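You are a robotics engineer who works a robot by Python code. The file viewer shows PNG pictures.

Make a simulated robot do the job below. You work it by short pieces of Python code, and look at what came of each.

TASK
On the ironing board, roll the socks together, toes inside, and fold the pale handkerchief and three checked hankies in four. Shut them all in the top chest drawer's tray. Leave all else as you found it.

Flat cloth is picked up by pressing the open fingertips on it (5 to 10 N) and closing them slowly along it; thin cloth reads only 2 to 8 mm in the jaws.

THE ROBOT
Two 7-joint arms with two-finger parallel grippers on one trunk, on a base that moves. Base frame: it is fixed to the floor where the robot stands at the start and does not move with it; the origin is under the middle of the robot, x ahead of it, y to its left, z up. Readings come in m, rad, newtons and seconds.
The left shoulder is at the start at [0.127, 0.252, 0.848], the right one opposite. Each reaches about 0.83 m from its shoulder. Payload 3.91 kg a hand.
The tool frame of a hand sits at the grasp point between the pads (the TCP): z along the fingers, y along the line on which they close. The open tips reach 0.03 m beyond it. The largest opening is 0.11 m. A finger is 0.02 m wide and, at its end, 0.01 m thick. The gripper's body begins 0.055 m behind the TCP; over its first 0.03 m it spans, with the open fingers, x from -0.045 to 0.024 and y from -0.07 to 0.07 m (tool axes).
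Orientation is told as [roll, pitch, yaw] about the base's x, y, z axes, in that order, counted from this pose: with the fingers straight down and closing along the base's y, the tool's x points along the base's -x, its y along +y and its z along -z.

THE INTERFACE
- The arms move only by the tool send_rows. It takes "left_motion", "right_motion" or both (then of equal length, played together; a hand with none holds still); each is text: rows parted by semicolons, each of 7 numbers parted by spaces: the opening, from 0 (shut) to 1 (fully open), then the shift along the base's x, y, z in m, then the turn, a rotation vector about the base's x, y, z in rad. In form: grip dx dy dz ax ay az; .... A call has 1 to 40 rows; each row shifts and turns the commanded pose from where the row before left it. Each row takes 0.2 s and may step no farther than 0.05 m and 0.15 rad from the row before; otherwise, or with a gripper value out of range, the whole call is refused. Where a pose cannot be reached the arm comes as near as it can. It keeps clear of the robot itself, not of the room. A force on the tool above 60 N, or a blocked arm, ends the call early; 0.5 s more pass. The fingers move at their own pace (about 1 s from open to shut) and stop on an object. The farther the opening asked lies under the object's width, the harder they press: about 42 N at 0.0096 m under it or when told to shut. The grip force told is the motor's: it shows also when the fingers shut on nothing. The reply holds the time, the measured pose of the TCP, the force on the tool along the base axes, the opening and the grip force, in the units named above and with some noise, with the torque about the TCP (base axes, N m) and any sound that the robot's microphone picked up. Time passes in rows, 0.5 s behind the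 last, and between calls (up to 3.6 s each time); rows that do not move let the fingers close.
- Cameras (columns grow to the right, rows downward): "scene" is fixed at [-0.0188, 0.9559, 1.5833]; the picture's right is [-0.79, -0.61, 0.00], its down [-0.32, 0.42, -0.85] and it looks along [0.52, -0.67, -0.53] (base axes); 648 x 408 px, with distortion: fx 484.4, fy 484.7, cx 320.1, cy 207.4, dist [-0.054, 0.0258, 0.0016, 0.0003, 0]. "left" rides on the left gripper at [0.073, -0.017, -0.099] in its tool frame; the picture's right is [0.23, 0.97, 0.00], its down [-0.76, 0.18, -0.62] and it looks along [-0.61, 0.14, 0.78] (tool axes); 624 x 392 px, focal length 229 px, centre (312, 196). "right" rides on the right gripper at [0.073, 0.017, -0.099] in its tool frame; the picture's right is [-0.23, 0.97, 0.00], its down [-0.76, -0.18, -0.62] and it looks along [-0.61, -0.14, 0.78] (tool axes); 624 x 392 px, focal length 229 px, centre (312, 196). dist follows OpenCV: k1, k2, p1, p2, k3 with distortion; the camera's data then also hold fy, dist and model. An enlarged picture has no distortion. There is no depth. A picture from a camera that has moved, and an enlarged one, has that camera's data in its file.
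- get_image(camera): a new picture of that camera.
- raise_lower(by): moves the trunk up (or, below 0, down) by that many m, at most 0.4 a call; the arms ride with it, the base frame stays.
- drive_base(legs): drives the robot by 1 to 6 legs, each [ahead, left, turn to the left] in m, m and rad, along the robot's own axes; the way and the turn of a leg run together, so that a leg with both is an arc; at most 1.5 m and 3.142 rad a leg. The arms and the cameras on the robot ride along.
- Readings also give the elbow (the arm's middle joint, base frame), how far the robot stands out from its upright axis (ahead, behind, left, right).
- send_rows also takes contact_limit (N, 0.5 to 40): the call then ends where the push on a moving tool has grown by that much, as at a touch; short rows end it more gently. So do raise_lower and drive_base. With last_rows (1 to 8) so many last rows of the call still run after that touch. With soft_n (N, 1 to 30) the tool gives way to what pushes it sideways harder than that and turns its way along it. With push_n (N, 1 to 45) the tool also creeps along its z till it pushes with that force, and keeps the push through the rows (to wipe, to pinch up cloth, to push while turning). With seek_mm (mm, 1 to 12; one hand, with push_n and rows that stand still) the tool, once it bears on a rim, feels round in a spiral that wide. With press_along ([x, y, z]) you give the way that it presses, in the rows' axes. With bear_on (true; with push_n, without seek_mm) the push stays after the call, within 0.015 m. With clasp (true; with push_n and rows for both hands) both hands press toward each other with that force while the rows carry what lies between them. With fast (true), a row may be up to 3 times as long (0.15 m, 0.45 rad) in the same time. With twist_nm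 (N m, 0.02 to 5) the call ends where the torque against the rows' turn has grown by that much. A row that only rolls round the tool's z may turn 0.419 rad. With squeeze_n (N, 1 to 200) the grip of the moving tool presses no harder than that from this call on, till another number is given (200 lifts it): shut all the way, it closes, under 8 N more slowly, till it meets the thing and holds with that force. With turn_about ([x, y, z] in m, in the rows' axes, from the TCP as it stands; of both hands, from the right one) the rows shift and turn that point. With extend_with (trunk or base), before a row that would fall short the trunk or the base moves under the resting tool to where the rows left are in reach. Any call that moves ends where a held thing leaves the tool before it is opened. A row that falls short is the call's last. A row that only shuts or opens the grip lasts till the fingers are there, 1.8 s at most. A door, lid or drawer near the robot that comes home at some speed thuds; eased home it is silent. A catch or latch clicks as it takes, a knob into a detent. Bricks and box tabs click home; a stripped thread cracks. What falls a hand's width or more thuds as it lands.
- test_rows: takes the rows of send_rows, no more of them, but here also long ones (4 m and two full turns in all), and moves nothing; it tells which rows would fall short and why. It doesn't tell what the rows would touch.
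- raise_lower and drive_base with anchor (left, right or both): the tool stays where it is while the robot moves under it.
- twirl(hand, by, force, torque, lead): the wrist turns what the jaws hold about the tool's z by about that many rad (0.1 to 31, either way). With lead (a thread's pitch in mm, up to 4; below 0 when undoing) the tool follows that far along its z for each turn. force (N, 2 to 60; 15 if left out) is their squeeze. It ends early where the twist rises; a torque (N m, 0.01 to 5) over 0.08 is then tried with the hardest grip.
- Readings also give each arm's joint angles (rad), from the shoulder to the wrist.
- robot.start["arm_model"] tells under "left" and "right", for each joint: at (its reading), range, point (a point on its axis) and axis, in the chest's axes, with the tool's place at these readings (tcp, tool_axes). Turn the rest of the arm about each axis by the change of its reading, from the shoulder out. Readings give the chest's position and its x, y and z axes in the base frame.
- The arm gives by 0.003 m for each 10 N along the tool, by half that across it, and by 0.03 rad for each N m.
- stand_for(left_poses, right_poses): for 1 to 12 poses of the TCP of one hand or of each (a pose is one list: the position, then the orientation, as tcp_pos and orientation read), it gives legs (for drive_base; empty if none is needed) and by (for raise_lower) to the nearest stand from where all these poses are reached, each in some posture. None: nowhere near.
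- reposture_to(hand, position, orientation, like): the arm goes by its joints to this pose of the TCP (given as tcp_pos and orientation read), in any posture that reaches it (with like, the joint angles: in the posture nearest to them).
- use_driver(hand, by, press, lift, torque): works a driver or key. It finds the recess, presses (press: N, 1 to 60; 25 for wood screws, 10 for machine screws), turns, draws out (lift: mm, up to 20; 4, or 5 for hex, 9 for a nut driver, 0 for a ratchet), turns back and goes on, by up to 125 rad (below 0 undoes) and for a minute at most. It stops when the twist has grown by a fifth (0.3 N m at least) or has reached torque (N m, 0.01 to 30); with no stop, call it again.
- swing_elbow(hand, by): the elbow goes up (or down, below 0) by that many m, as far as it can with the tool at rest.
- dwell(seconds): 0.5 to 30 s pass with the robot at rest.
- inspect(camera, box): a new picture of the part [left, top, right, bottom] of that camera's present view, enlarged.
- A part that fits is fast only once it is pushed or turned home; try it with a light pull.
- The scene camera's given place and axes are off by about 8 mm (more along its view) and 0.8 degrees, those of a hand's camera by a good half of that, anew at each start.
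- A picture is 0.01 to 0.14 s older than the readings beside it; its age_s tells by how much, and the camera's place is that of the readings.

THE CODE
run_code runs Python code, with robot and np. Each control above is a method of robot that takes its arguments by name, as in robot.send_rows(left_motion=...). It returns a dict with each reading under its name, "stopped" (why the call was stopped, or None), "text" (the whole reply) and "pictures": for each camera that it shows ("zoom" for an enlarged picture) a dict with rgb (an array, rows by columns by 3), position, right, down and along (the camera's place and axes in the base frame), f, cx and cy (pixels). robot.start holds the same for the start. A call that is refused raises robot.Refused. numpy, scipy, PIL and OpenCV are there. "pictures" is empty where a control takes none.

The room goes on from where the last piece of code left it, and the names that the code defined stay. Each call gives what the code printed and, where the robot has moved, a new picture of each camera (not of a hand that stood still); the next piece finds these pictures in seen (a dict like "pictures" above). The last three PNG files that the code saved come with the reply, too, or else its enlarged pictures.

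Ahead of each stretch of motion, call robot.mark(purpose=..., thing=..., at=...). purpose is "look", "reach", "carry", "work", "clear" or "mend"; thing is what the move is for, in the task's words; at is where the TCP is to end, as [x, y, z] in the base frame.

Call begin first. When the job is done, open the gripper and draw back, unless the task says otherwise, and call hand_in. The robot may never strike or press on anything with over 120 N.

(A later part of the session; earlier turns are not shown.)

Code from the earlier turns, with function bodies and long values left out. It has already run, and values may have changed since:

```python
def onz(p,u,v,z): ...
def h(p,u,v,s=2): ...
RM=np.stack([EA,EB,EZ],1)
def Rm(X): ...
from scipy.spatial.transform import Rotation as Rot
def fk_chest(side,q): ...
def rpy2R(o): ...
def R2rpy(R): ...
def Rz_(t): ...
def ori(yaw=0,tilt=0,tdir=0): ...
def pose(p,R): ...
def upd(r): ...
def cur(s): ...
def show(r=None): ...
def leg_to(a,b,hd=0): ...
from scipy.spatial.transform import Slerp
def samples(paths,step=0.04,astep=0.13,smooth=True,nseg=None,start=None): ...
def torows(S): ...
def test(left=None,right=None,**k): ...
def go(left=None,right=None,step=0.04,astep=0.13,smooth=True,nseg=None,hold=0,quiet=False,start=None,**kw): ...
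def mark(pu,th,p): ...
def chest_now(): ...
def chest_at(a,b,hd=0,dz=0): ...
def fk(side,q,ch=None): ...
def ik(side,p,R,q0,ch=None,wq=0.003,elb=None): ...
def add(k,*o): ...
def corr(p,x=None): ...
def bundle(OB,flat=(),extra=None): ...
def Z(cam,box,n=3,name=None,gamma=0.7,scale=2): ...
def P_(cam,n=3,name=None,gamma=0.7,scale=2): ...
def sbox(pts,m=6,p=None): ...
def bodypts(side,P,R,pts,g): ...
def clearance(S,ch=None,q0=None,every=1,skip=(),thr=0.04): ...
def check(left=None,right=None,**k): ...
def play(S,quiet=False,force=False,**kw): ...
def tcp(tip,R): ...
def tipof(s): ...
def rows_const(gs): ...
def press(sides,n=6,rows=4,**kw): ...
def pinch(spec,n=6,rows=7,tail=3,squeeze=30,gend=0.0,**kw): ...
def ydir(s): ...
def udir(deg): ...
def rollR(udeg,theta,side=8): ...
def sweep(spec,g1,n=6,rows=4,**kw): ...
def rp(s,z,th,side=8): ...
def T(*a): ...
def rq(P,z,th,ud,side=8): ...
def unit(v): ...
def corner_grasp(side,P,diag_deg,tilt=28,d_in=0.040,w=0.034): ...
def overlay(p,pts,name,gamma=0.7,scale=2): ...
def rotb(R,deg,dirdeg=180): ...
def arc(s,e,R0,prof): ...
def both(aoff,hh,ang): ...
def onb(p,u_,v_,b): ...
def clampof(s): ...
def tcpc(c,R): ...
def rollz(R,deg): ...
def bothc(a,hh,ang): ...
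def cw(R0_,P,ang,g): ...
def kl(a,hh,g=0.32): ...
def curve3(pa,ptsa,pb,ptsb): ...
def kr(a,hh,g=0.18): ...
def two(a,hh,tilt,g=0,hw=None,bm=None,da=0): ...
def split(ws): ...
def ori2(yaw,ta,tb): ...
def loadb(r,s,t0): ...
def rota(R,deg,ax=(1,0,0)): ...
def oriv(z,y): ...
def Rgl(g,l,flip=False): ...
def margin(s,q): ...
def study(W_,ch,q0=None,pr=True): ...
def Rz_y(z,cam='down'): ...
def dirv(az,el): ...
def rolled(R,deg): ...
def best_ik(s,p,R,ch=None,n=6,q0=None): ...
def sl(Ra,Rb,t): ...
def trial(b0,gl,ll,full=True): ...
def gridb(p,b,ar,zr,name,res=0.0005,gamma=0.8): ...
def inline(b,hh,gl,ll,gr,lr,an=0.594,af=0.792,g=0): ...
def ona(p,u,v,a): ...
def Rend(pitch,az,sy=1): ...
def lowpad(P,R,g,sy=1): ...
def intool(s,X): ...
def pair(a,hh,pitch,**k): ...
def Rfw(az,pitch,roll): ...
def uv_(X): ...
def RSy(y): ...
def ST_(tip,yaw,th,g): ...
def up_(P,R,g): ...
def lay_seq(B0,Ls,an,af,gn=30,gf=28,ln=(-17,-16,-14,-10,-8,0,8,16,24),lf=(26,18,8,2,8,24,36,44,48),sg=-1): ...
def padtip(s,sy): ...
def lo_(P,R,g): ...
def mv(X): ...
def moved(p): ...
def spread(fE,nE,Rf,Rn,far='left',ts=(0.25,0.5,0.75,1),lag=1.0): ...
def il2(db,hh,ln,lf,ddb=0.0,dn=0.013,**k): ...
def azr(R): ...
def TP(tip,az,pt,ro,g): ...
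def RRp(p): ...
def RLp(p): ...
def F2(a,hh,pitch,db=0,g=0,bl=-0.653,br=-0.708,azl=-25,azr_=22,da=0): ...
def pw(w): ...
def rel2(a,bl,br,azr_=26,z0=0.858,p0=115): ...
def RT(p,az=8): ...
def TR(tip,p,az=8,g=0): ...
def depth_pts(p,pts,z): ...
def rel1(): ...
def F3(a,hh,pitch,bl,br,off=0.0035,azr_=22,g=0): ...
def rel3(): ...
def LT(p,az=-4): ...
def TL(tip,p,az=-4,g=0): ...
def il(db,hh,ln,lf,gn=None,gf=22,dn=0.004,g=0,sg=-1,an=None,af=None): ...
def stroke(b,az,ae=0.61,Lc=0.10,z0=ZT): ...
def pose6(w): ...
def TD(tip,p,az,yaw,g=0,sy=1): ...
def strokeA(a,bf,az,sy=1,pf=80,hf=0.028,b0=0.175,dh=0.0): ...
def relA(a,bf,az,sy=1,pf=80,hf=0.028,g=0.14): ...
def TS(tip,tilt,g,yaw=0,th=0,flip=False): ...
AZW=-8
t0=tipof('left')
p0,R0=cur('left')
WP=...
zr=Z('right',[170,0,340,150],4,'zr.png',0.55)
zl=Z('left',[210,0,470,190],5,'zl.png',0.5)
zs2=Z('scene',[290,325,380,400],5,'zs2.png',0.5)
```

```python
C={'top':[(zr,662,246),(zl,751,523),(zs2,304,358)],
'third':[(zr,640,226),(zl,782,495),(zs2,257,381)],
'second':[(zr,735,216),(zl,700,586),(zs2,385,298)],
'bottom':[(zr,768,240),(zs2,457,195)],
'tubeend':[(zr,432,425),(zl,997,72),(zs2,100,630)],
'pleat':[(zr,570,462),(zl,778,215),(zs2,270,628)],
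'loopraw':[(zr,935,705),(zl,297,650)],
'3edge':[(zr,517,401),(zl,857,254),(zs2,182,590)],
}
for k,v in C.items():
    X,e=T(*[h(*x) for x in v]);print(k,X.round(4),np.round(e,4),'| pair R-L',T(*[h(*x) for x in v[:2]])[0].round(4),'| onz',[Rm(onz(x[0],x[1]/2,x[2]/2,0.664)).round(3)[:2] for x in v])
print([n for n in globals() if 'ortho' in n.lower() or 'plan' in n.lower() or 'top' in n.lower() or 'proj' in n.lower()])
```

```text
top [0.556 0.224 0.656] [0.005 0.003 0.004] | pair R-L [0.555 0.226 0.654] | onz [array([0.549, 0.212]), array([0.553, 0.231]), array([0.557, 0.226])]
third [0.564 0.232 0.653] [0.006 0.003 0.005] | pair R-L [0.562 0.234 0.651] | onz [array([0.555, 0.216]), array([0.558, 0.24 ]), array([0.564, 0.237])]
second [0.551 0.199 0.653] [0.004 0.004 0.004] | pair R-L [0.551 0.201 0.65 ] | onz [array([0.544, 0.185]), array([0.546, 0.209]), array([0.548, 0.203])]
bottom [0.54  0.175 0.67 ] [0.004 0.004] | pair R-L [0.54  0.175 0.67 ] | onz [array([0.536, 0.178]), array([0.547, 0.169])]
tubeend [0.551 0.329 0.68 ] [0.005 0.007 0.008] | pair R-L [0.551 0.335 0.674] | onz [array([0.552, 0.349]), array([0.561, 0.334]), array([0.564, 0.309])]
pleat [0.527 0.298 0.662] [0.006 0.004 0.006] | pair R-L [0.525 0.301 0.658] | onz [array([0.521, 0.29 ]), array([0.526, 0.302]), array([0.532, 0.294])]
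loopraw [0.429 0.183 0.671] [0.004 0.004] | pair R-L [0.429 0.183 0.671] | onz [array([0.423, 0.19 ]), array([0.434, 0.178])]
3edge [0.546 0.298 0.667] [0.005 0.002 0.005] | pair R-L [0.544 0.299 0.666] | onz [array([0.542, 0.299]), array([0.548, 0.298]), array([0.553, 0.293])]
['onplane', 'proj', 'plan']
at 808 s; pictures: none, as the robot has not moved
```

```python
for tl in (15,20,25):
    Pz=TS([0.560,0.257,0.692],tl,0)
    print(tl,(RM.T@Pz[1]).round(2))
    p0,R0=cur('left')
    Rm_=Slerp([0,1],Rot.from_matrix([R0,Pz[1]]))(0.7).as_matrix()
    WP=[(tcp(np.array([0.525,0.26,0.755]),Rm_),Rm_,0.05),Pz]
    print(check(WP+[TS([0.56,0.257,0.662],tl,0),TS([0.563,0.22,0.662],tl,0)],None,astep=0.14))
```

```text
15 [[-0.97 -0.    0.26]
 [ 0.    1.   -0.  ]
 [-0.26  0.   -0.97]]
TEST 14 rows: every row is in reach
left ik err 0.0001 q [ 0.88 -0.24 -0.5   0.61 -0.01 -1.04  0.49] elb [0.25 0.34 0.99]
right ik err 0.0000 q [ 1.54  0.86 -2.04  1.88 -1.99  0.34  1.51] elb [ 0.31 -0.3   1.16]
hands (0.113, 'fore', 'body', 14)
near: {('left', 'chest'): (0.029, 'body', 14), ('left', 'socks'): (0.023, 'body', 14), ('left', 'orange'): (0.04, 'fing', 14)}
True
20 [[-0.94 -0.    0.34]
 [-0.    1.    0.  ]
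 [-0.34  0.   -0.94]]
TEST 14 rows: every row is in reach
left ik err 0.0000 q [ 0.79 -0.22 -0.51  0.74 -0.09 -1.02  0.52] elb [0.22 0.34 0.97]
right ik err 0.0000 q [ 1.54  0.86 -2.04  1.88 -1.99  0.34  1.51] elb [ 0.31 -0.3   1.16]
hands (0.115, 'wrist', 'fing', 14)
near: {('left', 'chest'): (0.037, 'body', 14), ('left', 'socks'): (0.019, 'body', 14), ('left', 'orange'): (0.035, 'fing', 14)}
True
25 [[-0.91 -0.    0.42]
 [-0.    1.   -0.  ]
 [-0.42  0.   -0.91]]
TEST 14 rows: every row is in reach
left ik err 0.0000 q [ 0.72 -0.21 -0.5   0.83 -0.17 -0.96  0.55] elb [0.21 0.35 0.96]
right ik err 0.0000 q [ 1.54  0.86 -2.04  1.88 -1.99  0.34  1.51] elb [ 0.31 -0.3   1.16]
hands (0.109, 'wrist', 'fing', 14)
near: {('left', 'socks'): (0.014, 'body', 14), ('left', 'orange'): (0.031, 'fing', 14)}
True
at 808 s; pictures: scene
```

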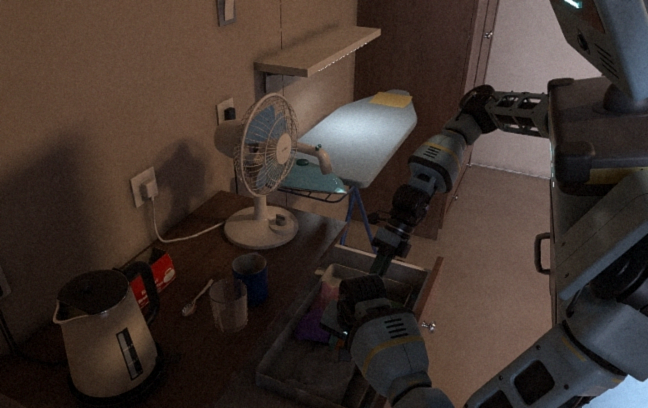

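```python
TI=17
Pz=TS([0.561,0.257,0.688],TI,0)
p0,R0=cur('left')
Rm_=Slerp([0,1],Rot.from_matrix([R0,Pz[1]]))(0.7).as_matrix()
WP=[(tcp(np.array([0.525,0.26,0.755]),Rm_),Rm_,0.0),Pz]
mark('mend','pale handkerchief',Pz[0])
go(WP,None,astep=0.14,step=[0.04,0.022])
zr=Z('right',[170,0,340,150],4,'zr.png',0.55)
zl=Z('left',[190,60,450,230],5,'zl.png',0.5)
zs2=Z('scene',[290,325,380,400],5,'zs2.png',0.5)
```

```text
t 810.5 stopped None
l [0.553 0.257 0.716] z [ 0.29  0.   -0.96] y [-0.  1.  0.] F [-0.1  1.4  0.3] w 0.0 g 28.8 q [ 0.75 -0.15 -0.46  0.94 -0.02 -1.19  0.42] elb [0.22 0.37 0.96]
r [0.444 0.041 0.832] z [ 0.18  0.59 -0.79] y [-0.19 -0.76 -0.61] F [-0.5  0.   1.3] w 0.0218 g 0.0 q [ 1.54  0.86 -2.04  1.88 -1.99  0.35  1.51] elb [ 0.31 -0.3   1.16]
base [0.018 0.162] 4.2 chest [0.028 0.165 1.238] bow 13.8 out [0.56, 0.28, 0.32, 0.56] travel [-0.486, 0.028]
NOTE: ["left joints allow a turn about the tool's z of: [4.014, -0.524]"]
at 810 s; pictures: scene, left, zr.png, zl.png, zs2.png
```

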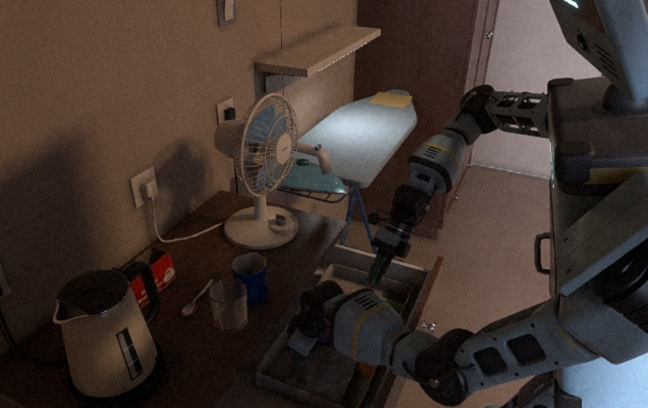

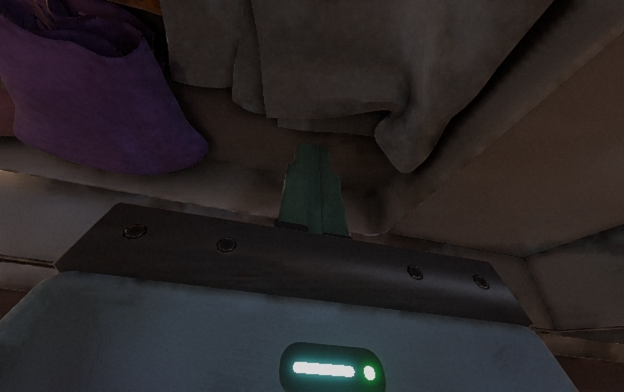

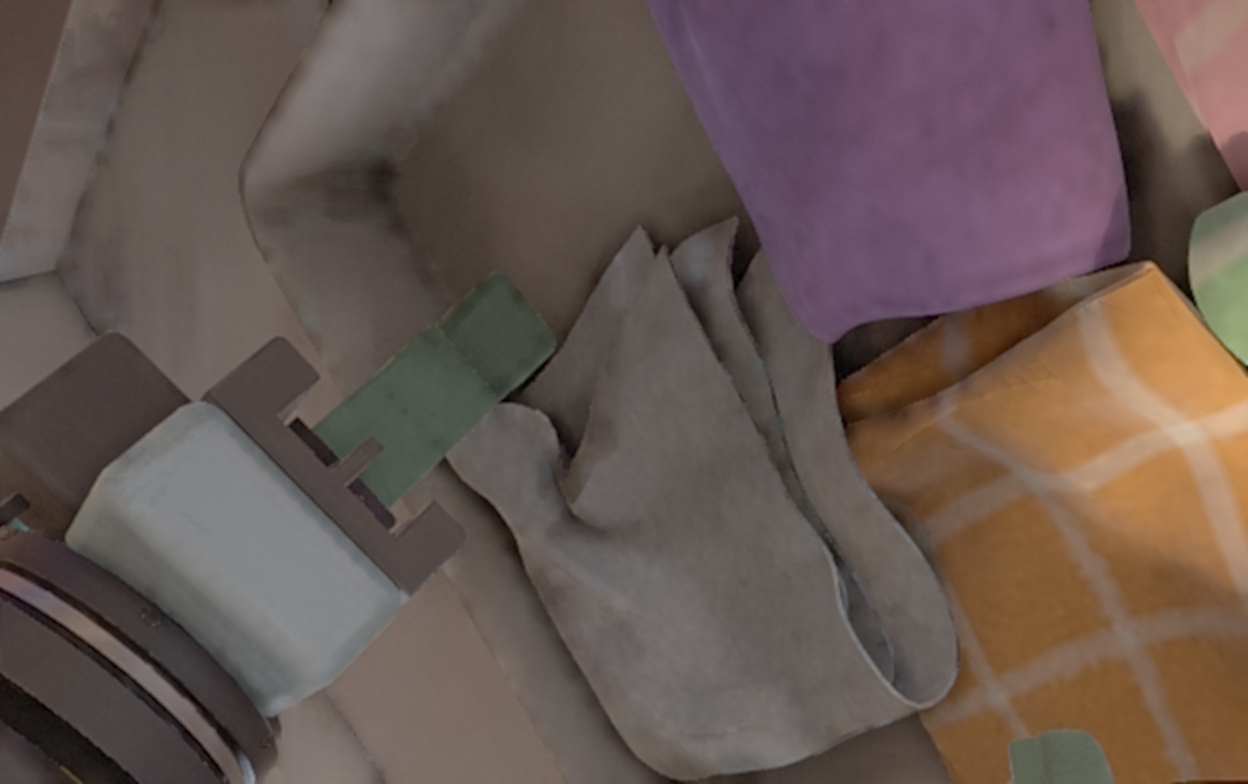

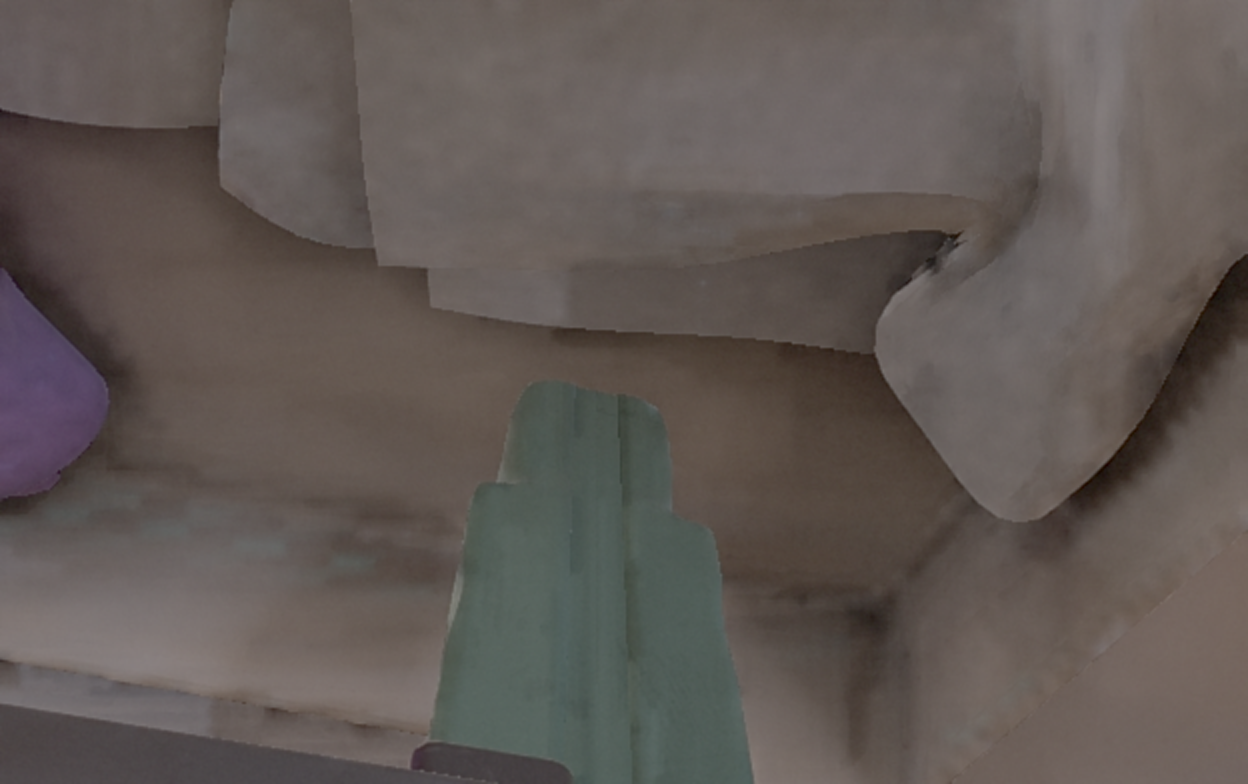

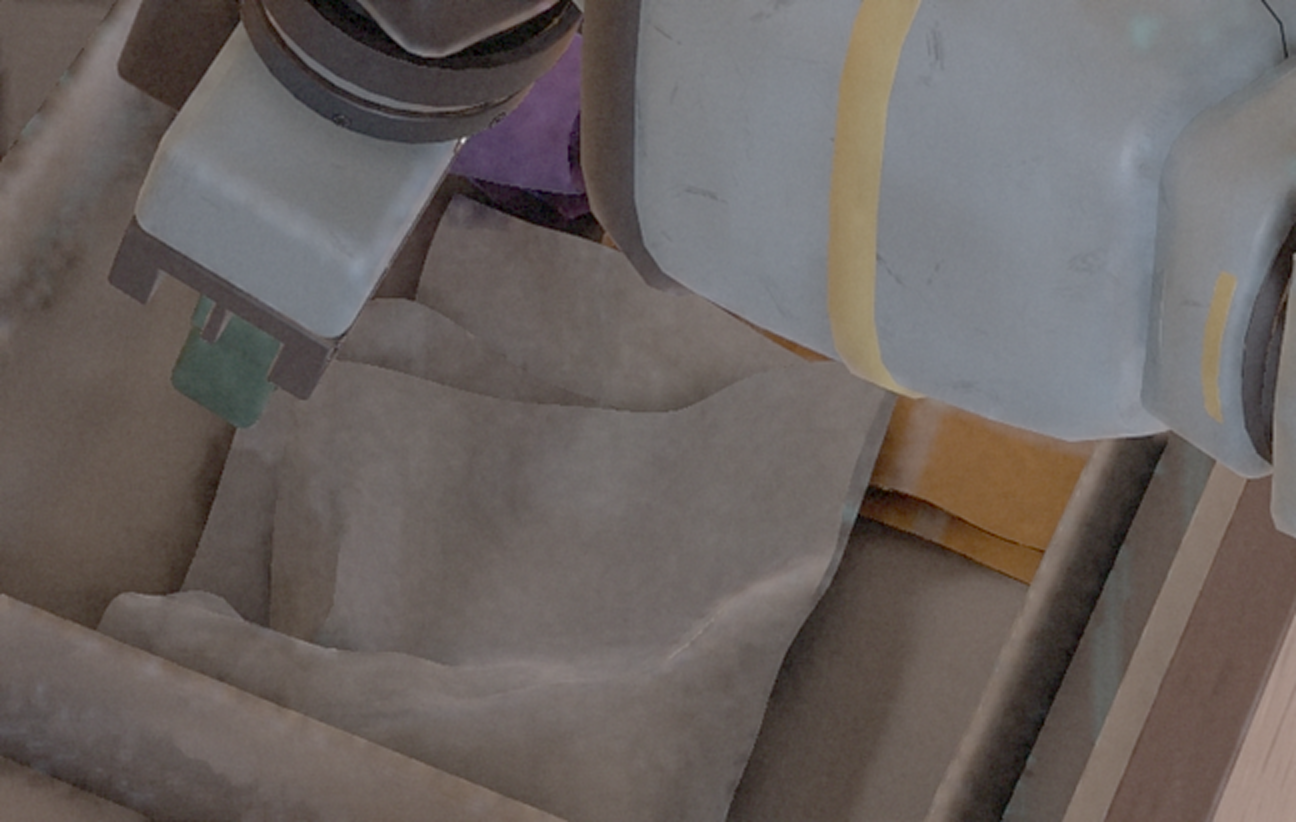

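```python
old={k:[x for x in v if x[0]['cam']=='left'] for k,v in C.items()}
new={'top':(378,265),'third':(430,306),'second':(221,186),'tubeend':(1015,520),'pleat':(960,232)}
for k,uv in new.items():
    X,e=T(h(zl,*uv),h(*old[k][0]));print(k,X.round(4),np.round(e,4))
tp=tipof('left');R=RM.T@cur('left')[1]
edge=tp+0.01*R[:,0]
print('tip',tp.round(4),'edge',edge.round(4))
print('edge seen',T(h(zl,600,391),h(zr,556,345))[0].round(4),T(h(zl,600,391),h(zs2,250,425))[0].round(4), 'ray at z',Rm(onz(zl,300,195.5,edge[2])).round(4))
for z in (0.656,0.662,0.668):
    print(z,[Rm(onz(zl,u/2,v/2,z)).round(3)[:2].tolist() for u,v in [(430,306),(560,327),(700,335),(870,352),(378,265),(560,267),(700,264),(850,240),(375,248),(218,127)]])
```

```text
top [0.567 0.22  0.646] [0.002 0.002]
third [0.574 0.229 0.644] [0.002 0.002]
second [0.562 0.194 0.643] [0.002 0.002]
tubeend [0.567 0.333 0.665] [0.007 0.007]
pleat [0.531 0.301 0.656] [0.001 0.001]
tip [0.561 0.257 0.688] edge [0.552 0.257 0.685]
edge seen [0.548 0.253 0.681] [0.556 0.256 0.677] ray at z [0.55  0.255 0.685]
0.656 [[0.567, 0.229], [0.565, 0.25], [0.561, 0.272], [0.556, 0.298], [0.562, 0.221], [0.554, 0.248], [0.548, 0.268], [0.538, 0.287], [0.559, 0.22], [0.545, 0.198]]
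0.662 [[0.562, 0.23], [0.56, 0.249], [0.556, 0.27], [0.552, 0.296], [0.557, 0.221], [0.55, 0.247], [0.544, 0.266], [0.535, 0.285], [0.554, 0.221], [0.541, 0.2]]
0.668 [[0.557, 0.23], [0.555, 0.249], [0.551, 0.269], [0.547, 0.293], [0.552, 0.222], [0.545, 0.247], [0.54, 0.265], [0.531, 0.283], [0.549, 0.222], [0.537, 0.201]]
at 810 s; pictures: none, as the robot has not moved
```

```python
for nm,(cam2,fe,pts) in {'right':(zr,(556,345),{'third':(640,226),'top':(662,246),'second':(737,217),'pleat':(570,462)}),'scene':(zs2,(250,425),{'top':(304,358),'pleat':(270,628)})}.items():
    F=T(h(zl,*((535,383) if nm=='right' else (655,405))),h(cam2,*fe))[0]
    ref=edge+np.array([0,-0.008 if nm=='right' else 0.008,0])
    print(nm,'finger',F.round(4),'bias',(F-ref).round(4))
    for k,uv in pts.items():
        X,e=T(h(zl,*new[k]),h(cam2,*uv));print('  ',k,X.round(4),'->',(X-(F-ref)).round(4),np.round(e,4))
```

```text
right finger [0.545 0.244 0.686] bias [-0.006 -0.004  0.001]
   third [0.561 0.228 0.657] -> [0.567 0.232 0.656] [0.004 0.004]
   top [0.554 0.22  0.66 ] -> [0.56  0.224 0.659] [0.004 0.004]
   second [0.55  0.197 0.655] -> [0.556 0.201 0.654] [0.004 0.004]
   pleat [0.525 0.296 0.663] -> [0.531 0.3   0.662] [0.004 0.004]
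scene finger [0.552 0.263 0.683] bias [ 0.    -0.002 -0.001]
   top [0.56  0.221 0.657] -> [0.56  0.223 0.658] [0. 0.]
   pleat [0.529 0.296 0.666] -> [0.529 0.298 0.668] [0.002 0.002]
at 810 s; pictures: none, as the robot has not moved
```

```python
Pz=TS([0.565,0.257,0.666],TI,0)
mark('mend','pale handkerchief',Pz[0]-[0,0,0.006])
go([Pz],None,step=0.012,quiet=True)
r=upd(robot.send_rows(left_motion=';'.join(['0 0 0 0 0 0 0']*5),push_n=4,press_along=[0,0,-1]))
show(r);print(tipof('left').round(4))
zr=Z('right',[170,0,340,150],4,'zr.png',0.55)
zl=Z('left',[150,40,490,230],5,'zl.png',0.5)
```

```text
t 812.4 stopped None
l [0.557 0.257 0.689] z [ 0.3  -0.   -0.95] y [ 0.  1. -0.] F [-0.4  2.   4.2] w 0.0 g 29.3 q [ 0.79 -0.17 -0.46  0.77 -0.01 -1.06  0.42] elb [0.23 0.36 0.97]
r [0.444 0.041 0.832] z [ 0.18  0.59 -0.79] y [-0.19 -0.76 -0.61] F [-0.6 -0.3  1.1] w 0.0218 g 0.1 q [ 1.54  0.86 -2.04  1.88 -1.99  0.35  1.51] elb [ 0.31 -0.3   1.16]
base [0.018 0.162] 4.2 chest [0.028 0.165 1.238] bow 13.8 out [0.57, 0.28, 0.32, 0.56] travel [-0.486, 0.028]
NOTE: ["left joints allow a turn about the tool's z of: [3.84, -0.698]"]
[0.566 0.257 0.661]
at 812 s; pictures: scene, left, zr.png, zl.png
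```

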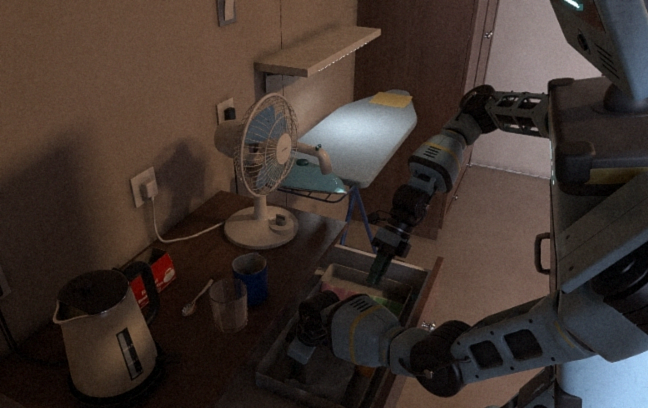

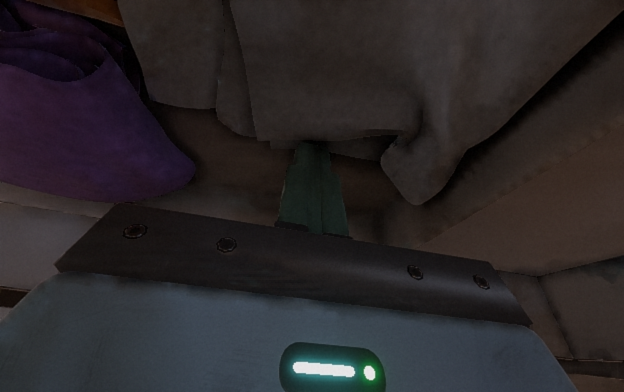

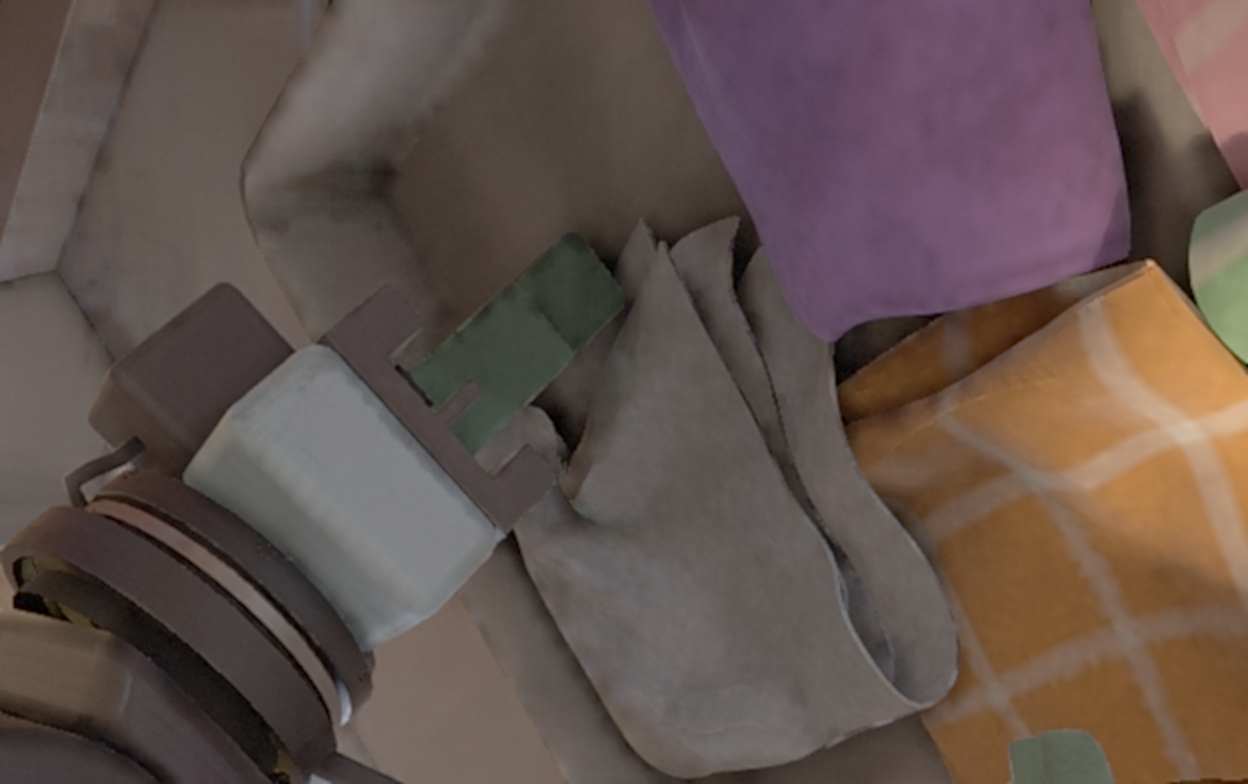

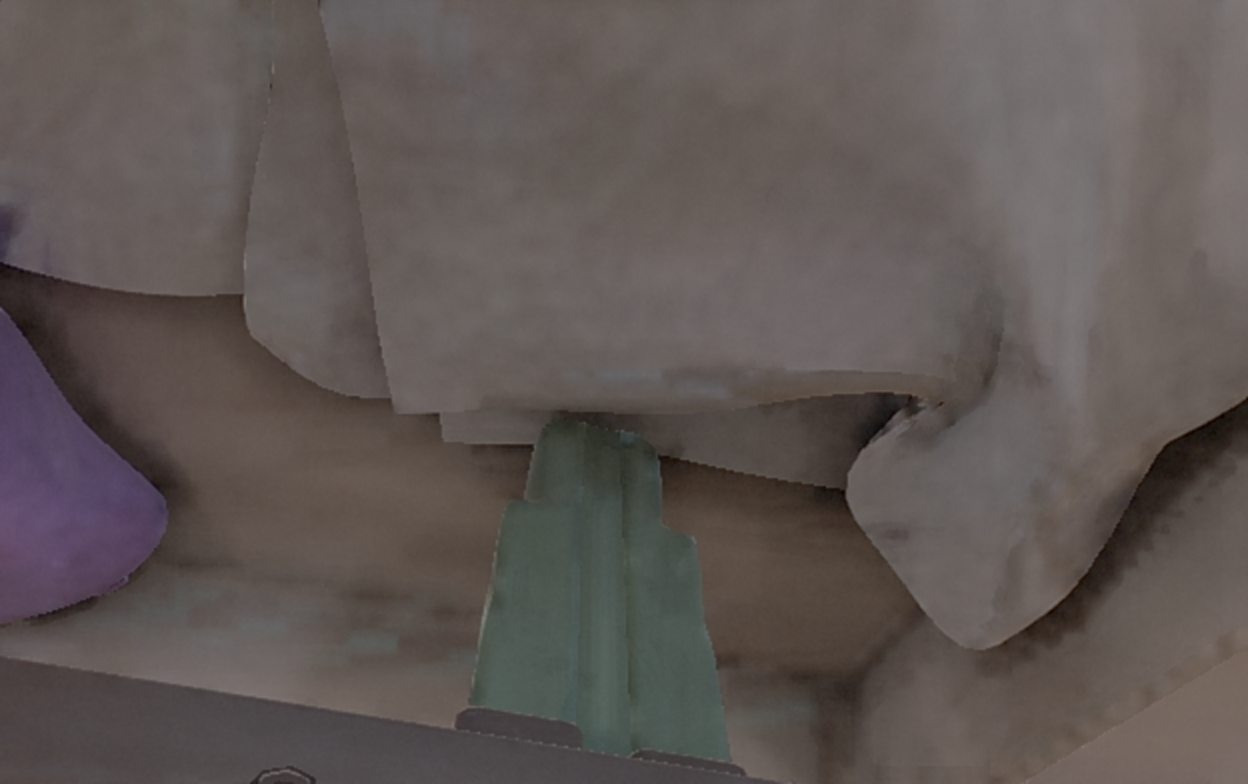

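```python
def drag(d,n,pn=4):
    v=RM@np.array(d,float)/n
    r=upd(robot.send_rows(left_motion=';'.join(['0 %.5f %.5f %.5f 0 0 0'%tuple(v)]*n),push_n=pn,press_along=[0,0,-1]));show(r);print(tipof('left').round(4));return r
mark('mend','pale handkerchief',cur('left')[0]+[0.001,-0.02,0])
drag([0.001,-0.02,0],5)
zr=Z('right',[170,0,340,150],4,'zr.png',0.55)
zl=Z('left',[150,40,490,230],5,'zl.png',0.5)
```

```text
t 813.8 stopped None
l [0.558 0.238 0.689] z [ 0.3  -0.   -0.95] y [ 0.  1. -0.] F [-0.1  2.3  4.7] w 0.0 g 29.2 q [ 0.82 -0.21 -0.47  0.7  -0.04 -1.03  0.46] elb [0.23 0.35 0.98]
r [0.443 0.041 0.832] z [ 0.18  0.59 -0.79] y [-0.19 -0.76 -0.61] F [-0.5 -0.2  0.9] w 0.0218 g 0.0 q [ 1.54  0.86 -2.04  1.88 -1.99  0.35  1.51] elb [ 0.31 -0.3   1.16]
base [0.018 0.162] 4.2 chest [0.028 0.165 1.238] bow 13.8 out [0.57, 0.28, 0.32, 0.56] travel [-0.486, 0.028]
NOTE: ["left joints allow a turn about the tool's z of: [3.84, -0.349]"]
[0.567 0.238 0.661]
at 814 s; pictures: scene, left, zr.png, zl.png
```

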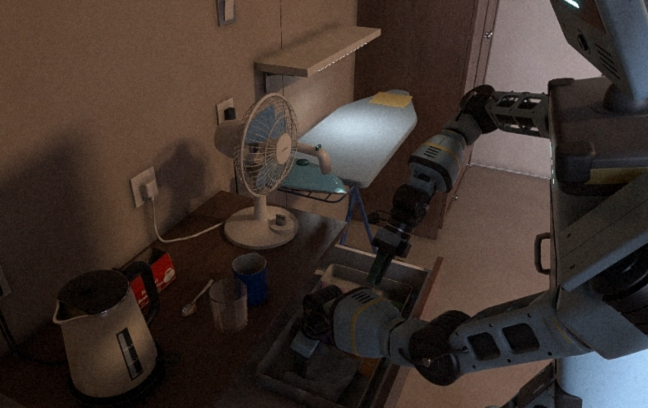

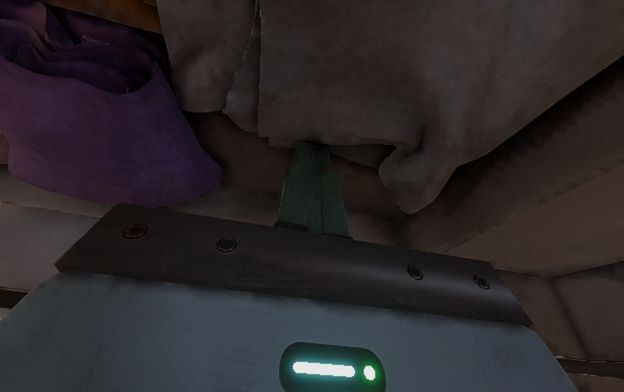

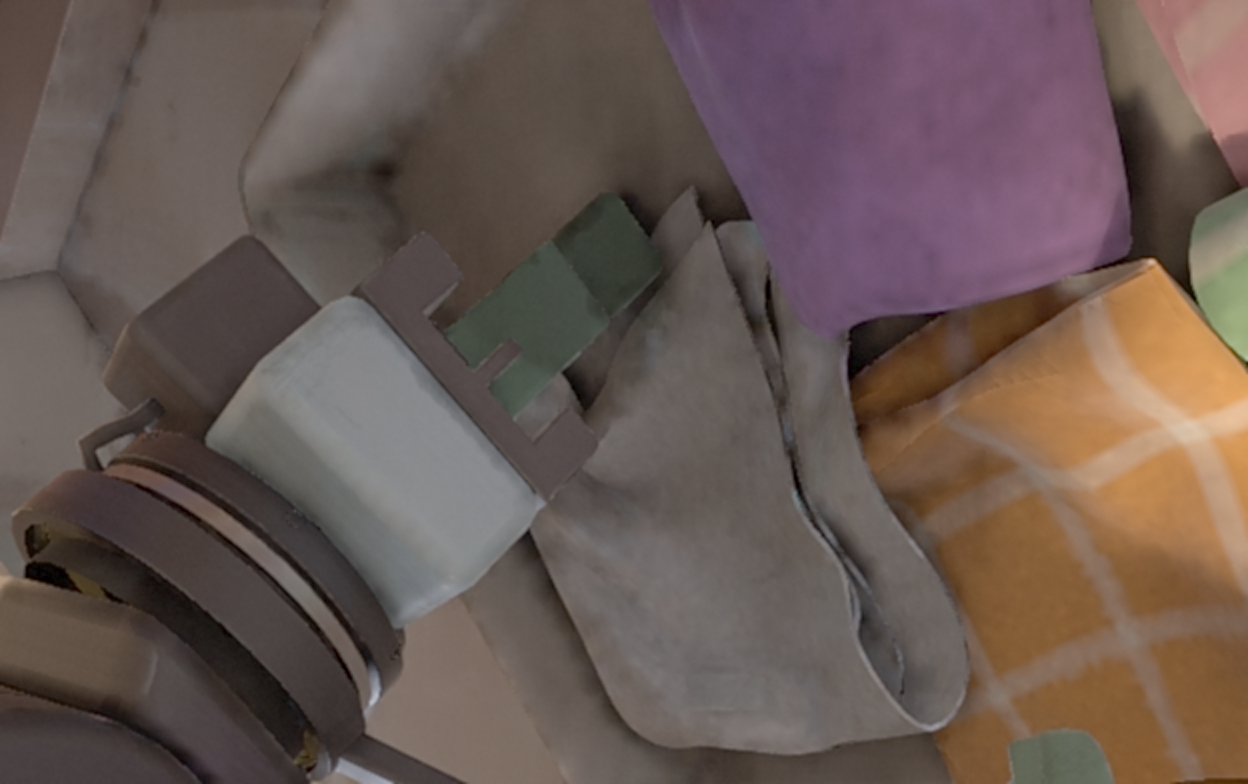

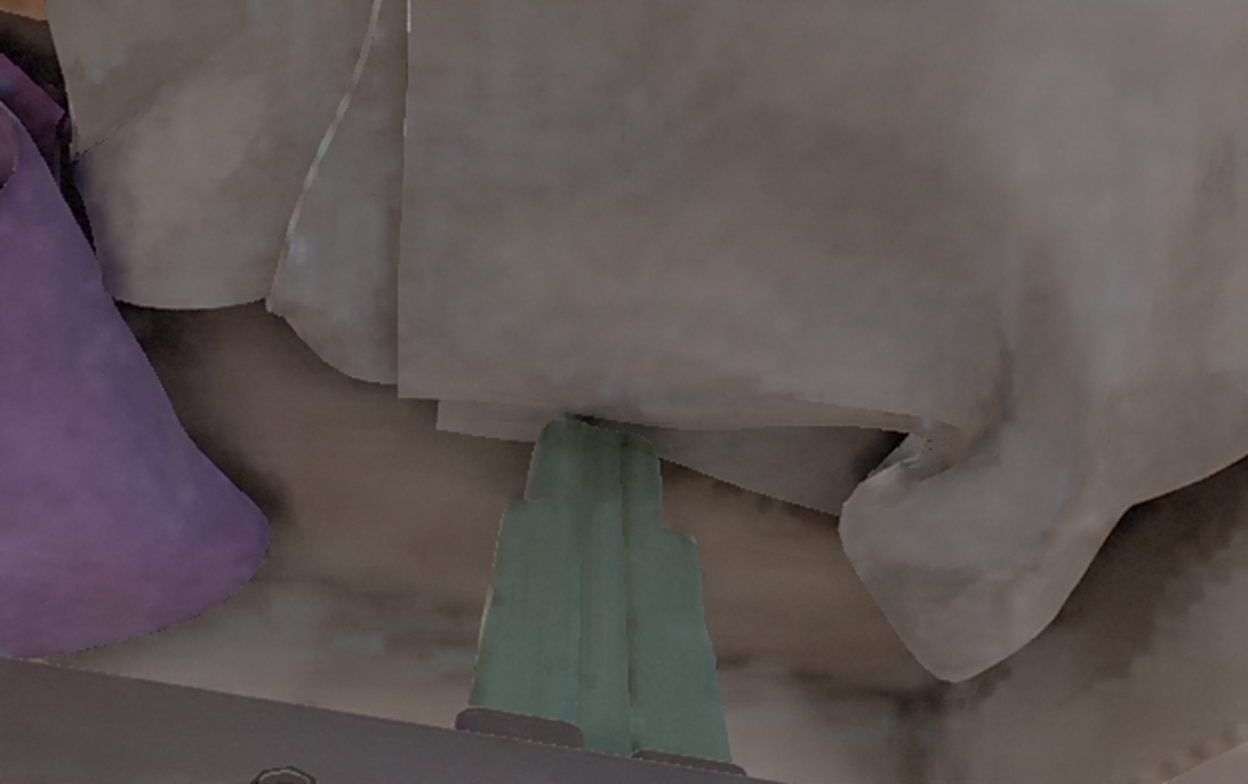

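```python
for k,uv in {'bottom':(108,297),'second':(267,310),'top':(398,398),'third':(437,430),'tube':(955,680)}.items():
    print(k,Rm(onz(zl,uv[0]/2,uv[1]/2,0.659 if k!='tube' else 0.68)).round(3))
zl2=Z('left',[100,0,400,180],5,'zl.png',0.5)
zs2=Z('scene',[290,325,380,400],5,'zs2.png',0.5)
```

```text
bottom [0.55  0.158 0.659]
second [0.546 0.182 0.659]
top [0.558 0.201 0.659]
third [0.563 0.208 0.659]
tube [0.576 0.308 0.68 ]
at 814 s; pictures: zl.png, zs2.png
```

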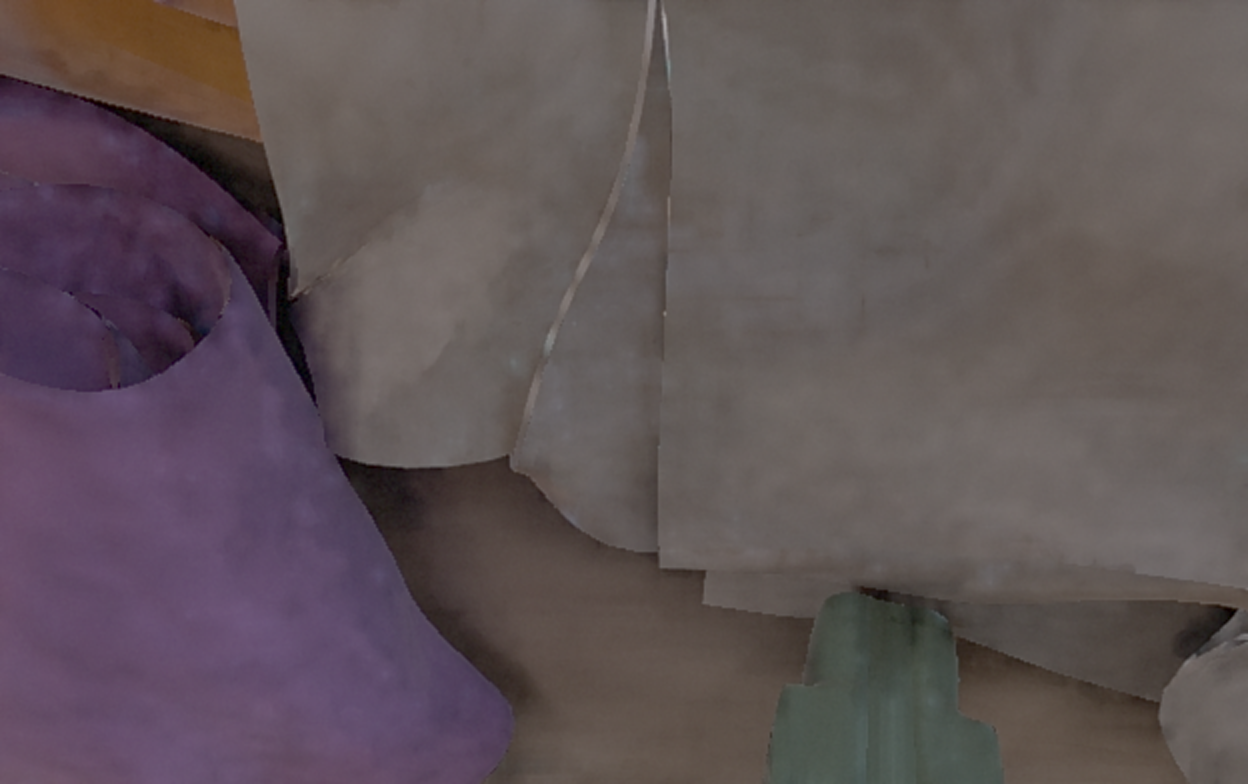

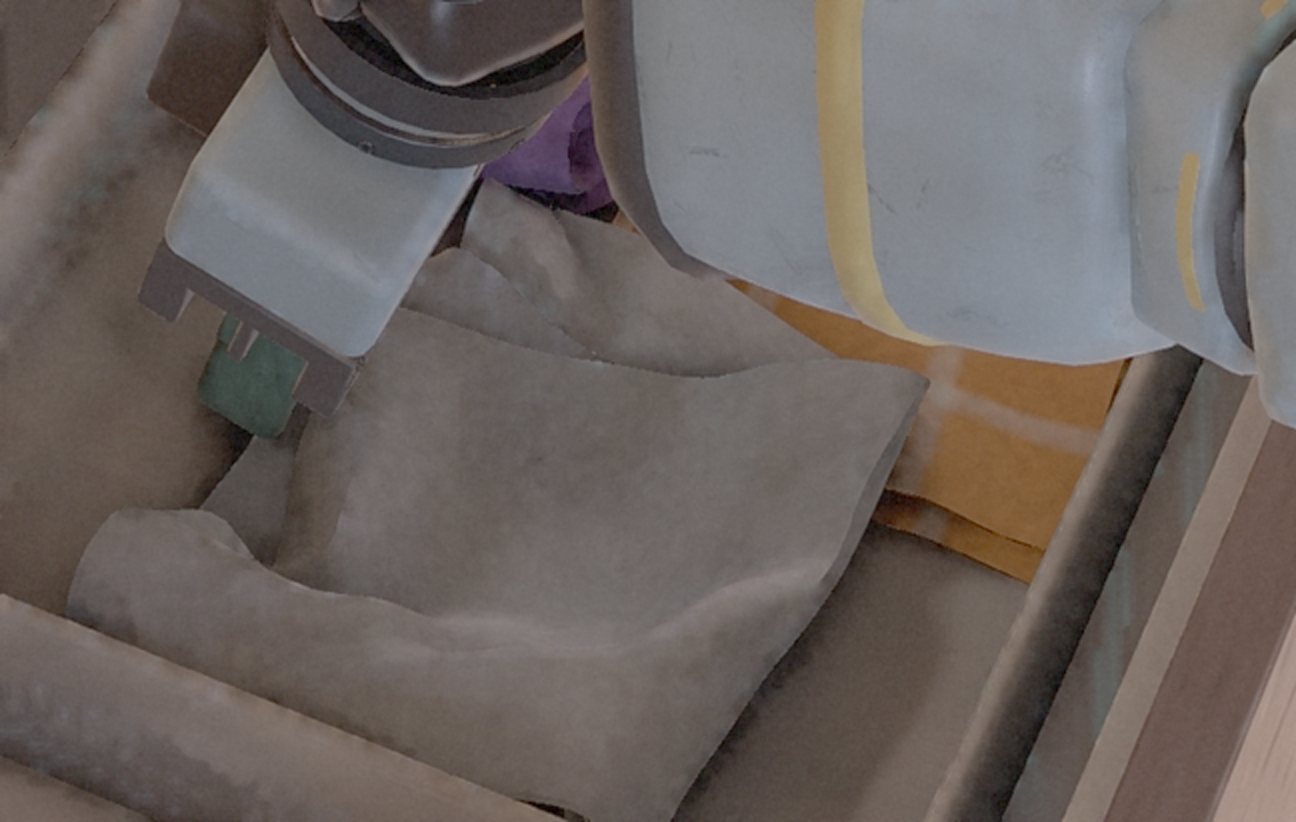

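```python
mark('mend','pale handkerchief',cur('left')[0]+[-0.003,-0.013,0])
drag([-0.003,-0.013,0],4,3)
zl2=Z('left',[100,0,400,180],5,'zl.png',0.5)
zs2=Z('scene',[290,325,380,400],5,'zs2.png',0.5)
zr=Z('right',[170,0,340,150],4,'zr.png',0.55)
```

```text
t 815.0 stopped None
l [0.554 0.225 0.69 ] z [ 0.3  -0.   -0.95] y [ 0.  1. -0.] F [-0.2  1.8  2.4] w 0.0 g 29.3 q [ 0.83 -0.23 -0.48  0.69 -0.05 -1.03  0.48] elb [0.23 0.34 0.98]
r [0.444 0.041 0.832] z [ 0.18  0.59 -0.79] y [-0.19 -0.76 -0.61] F [-0.4 -0.1  1.1] w 0.0218 g 0.0 q [ 1.54  0.86 -2.04  1.88 -1.99  0.35  1.51] elb [ 0.31 -0.3   1.16]
base [0.018 0.162] 4.2 chest [0.028 0.165 1.238] bow 13.8 out [0.56, 0.28, 0.32, 0.56] travel [-0.486, 0.028]
NOTE: ["left joints allow a turn about the tool's z of: [3.84, 0.0]"]
[0.563 0.225 0.661]
at 815 s; pictures: scene, left, zl.png, zs2.png, zr.png
```

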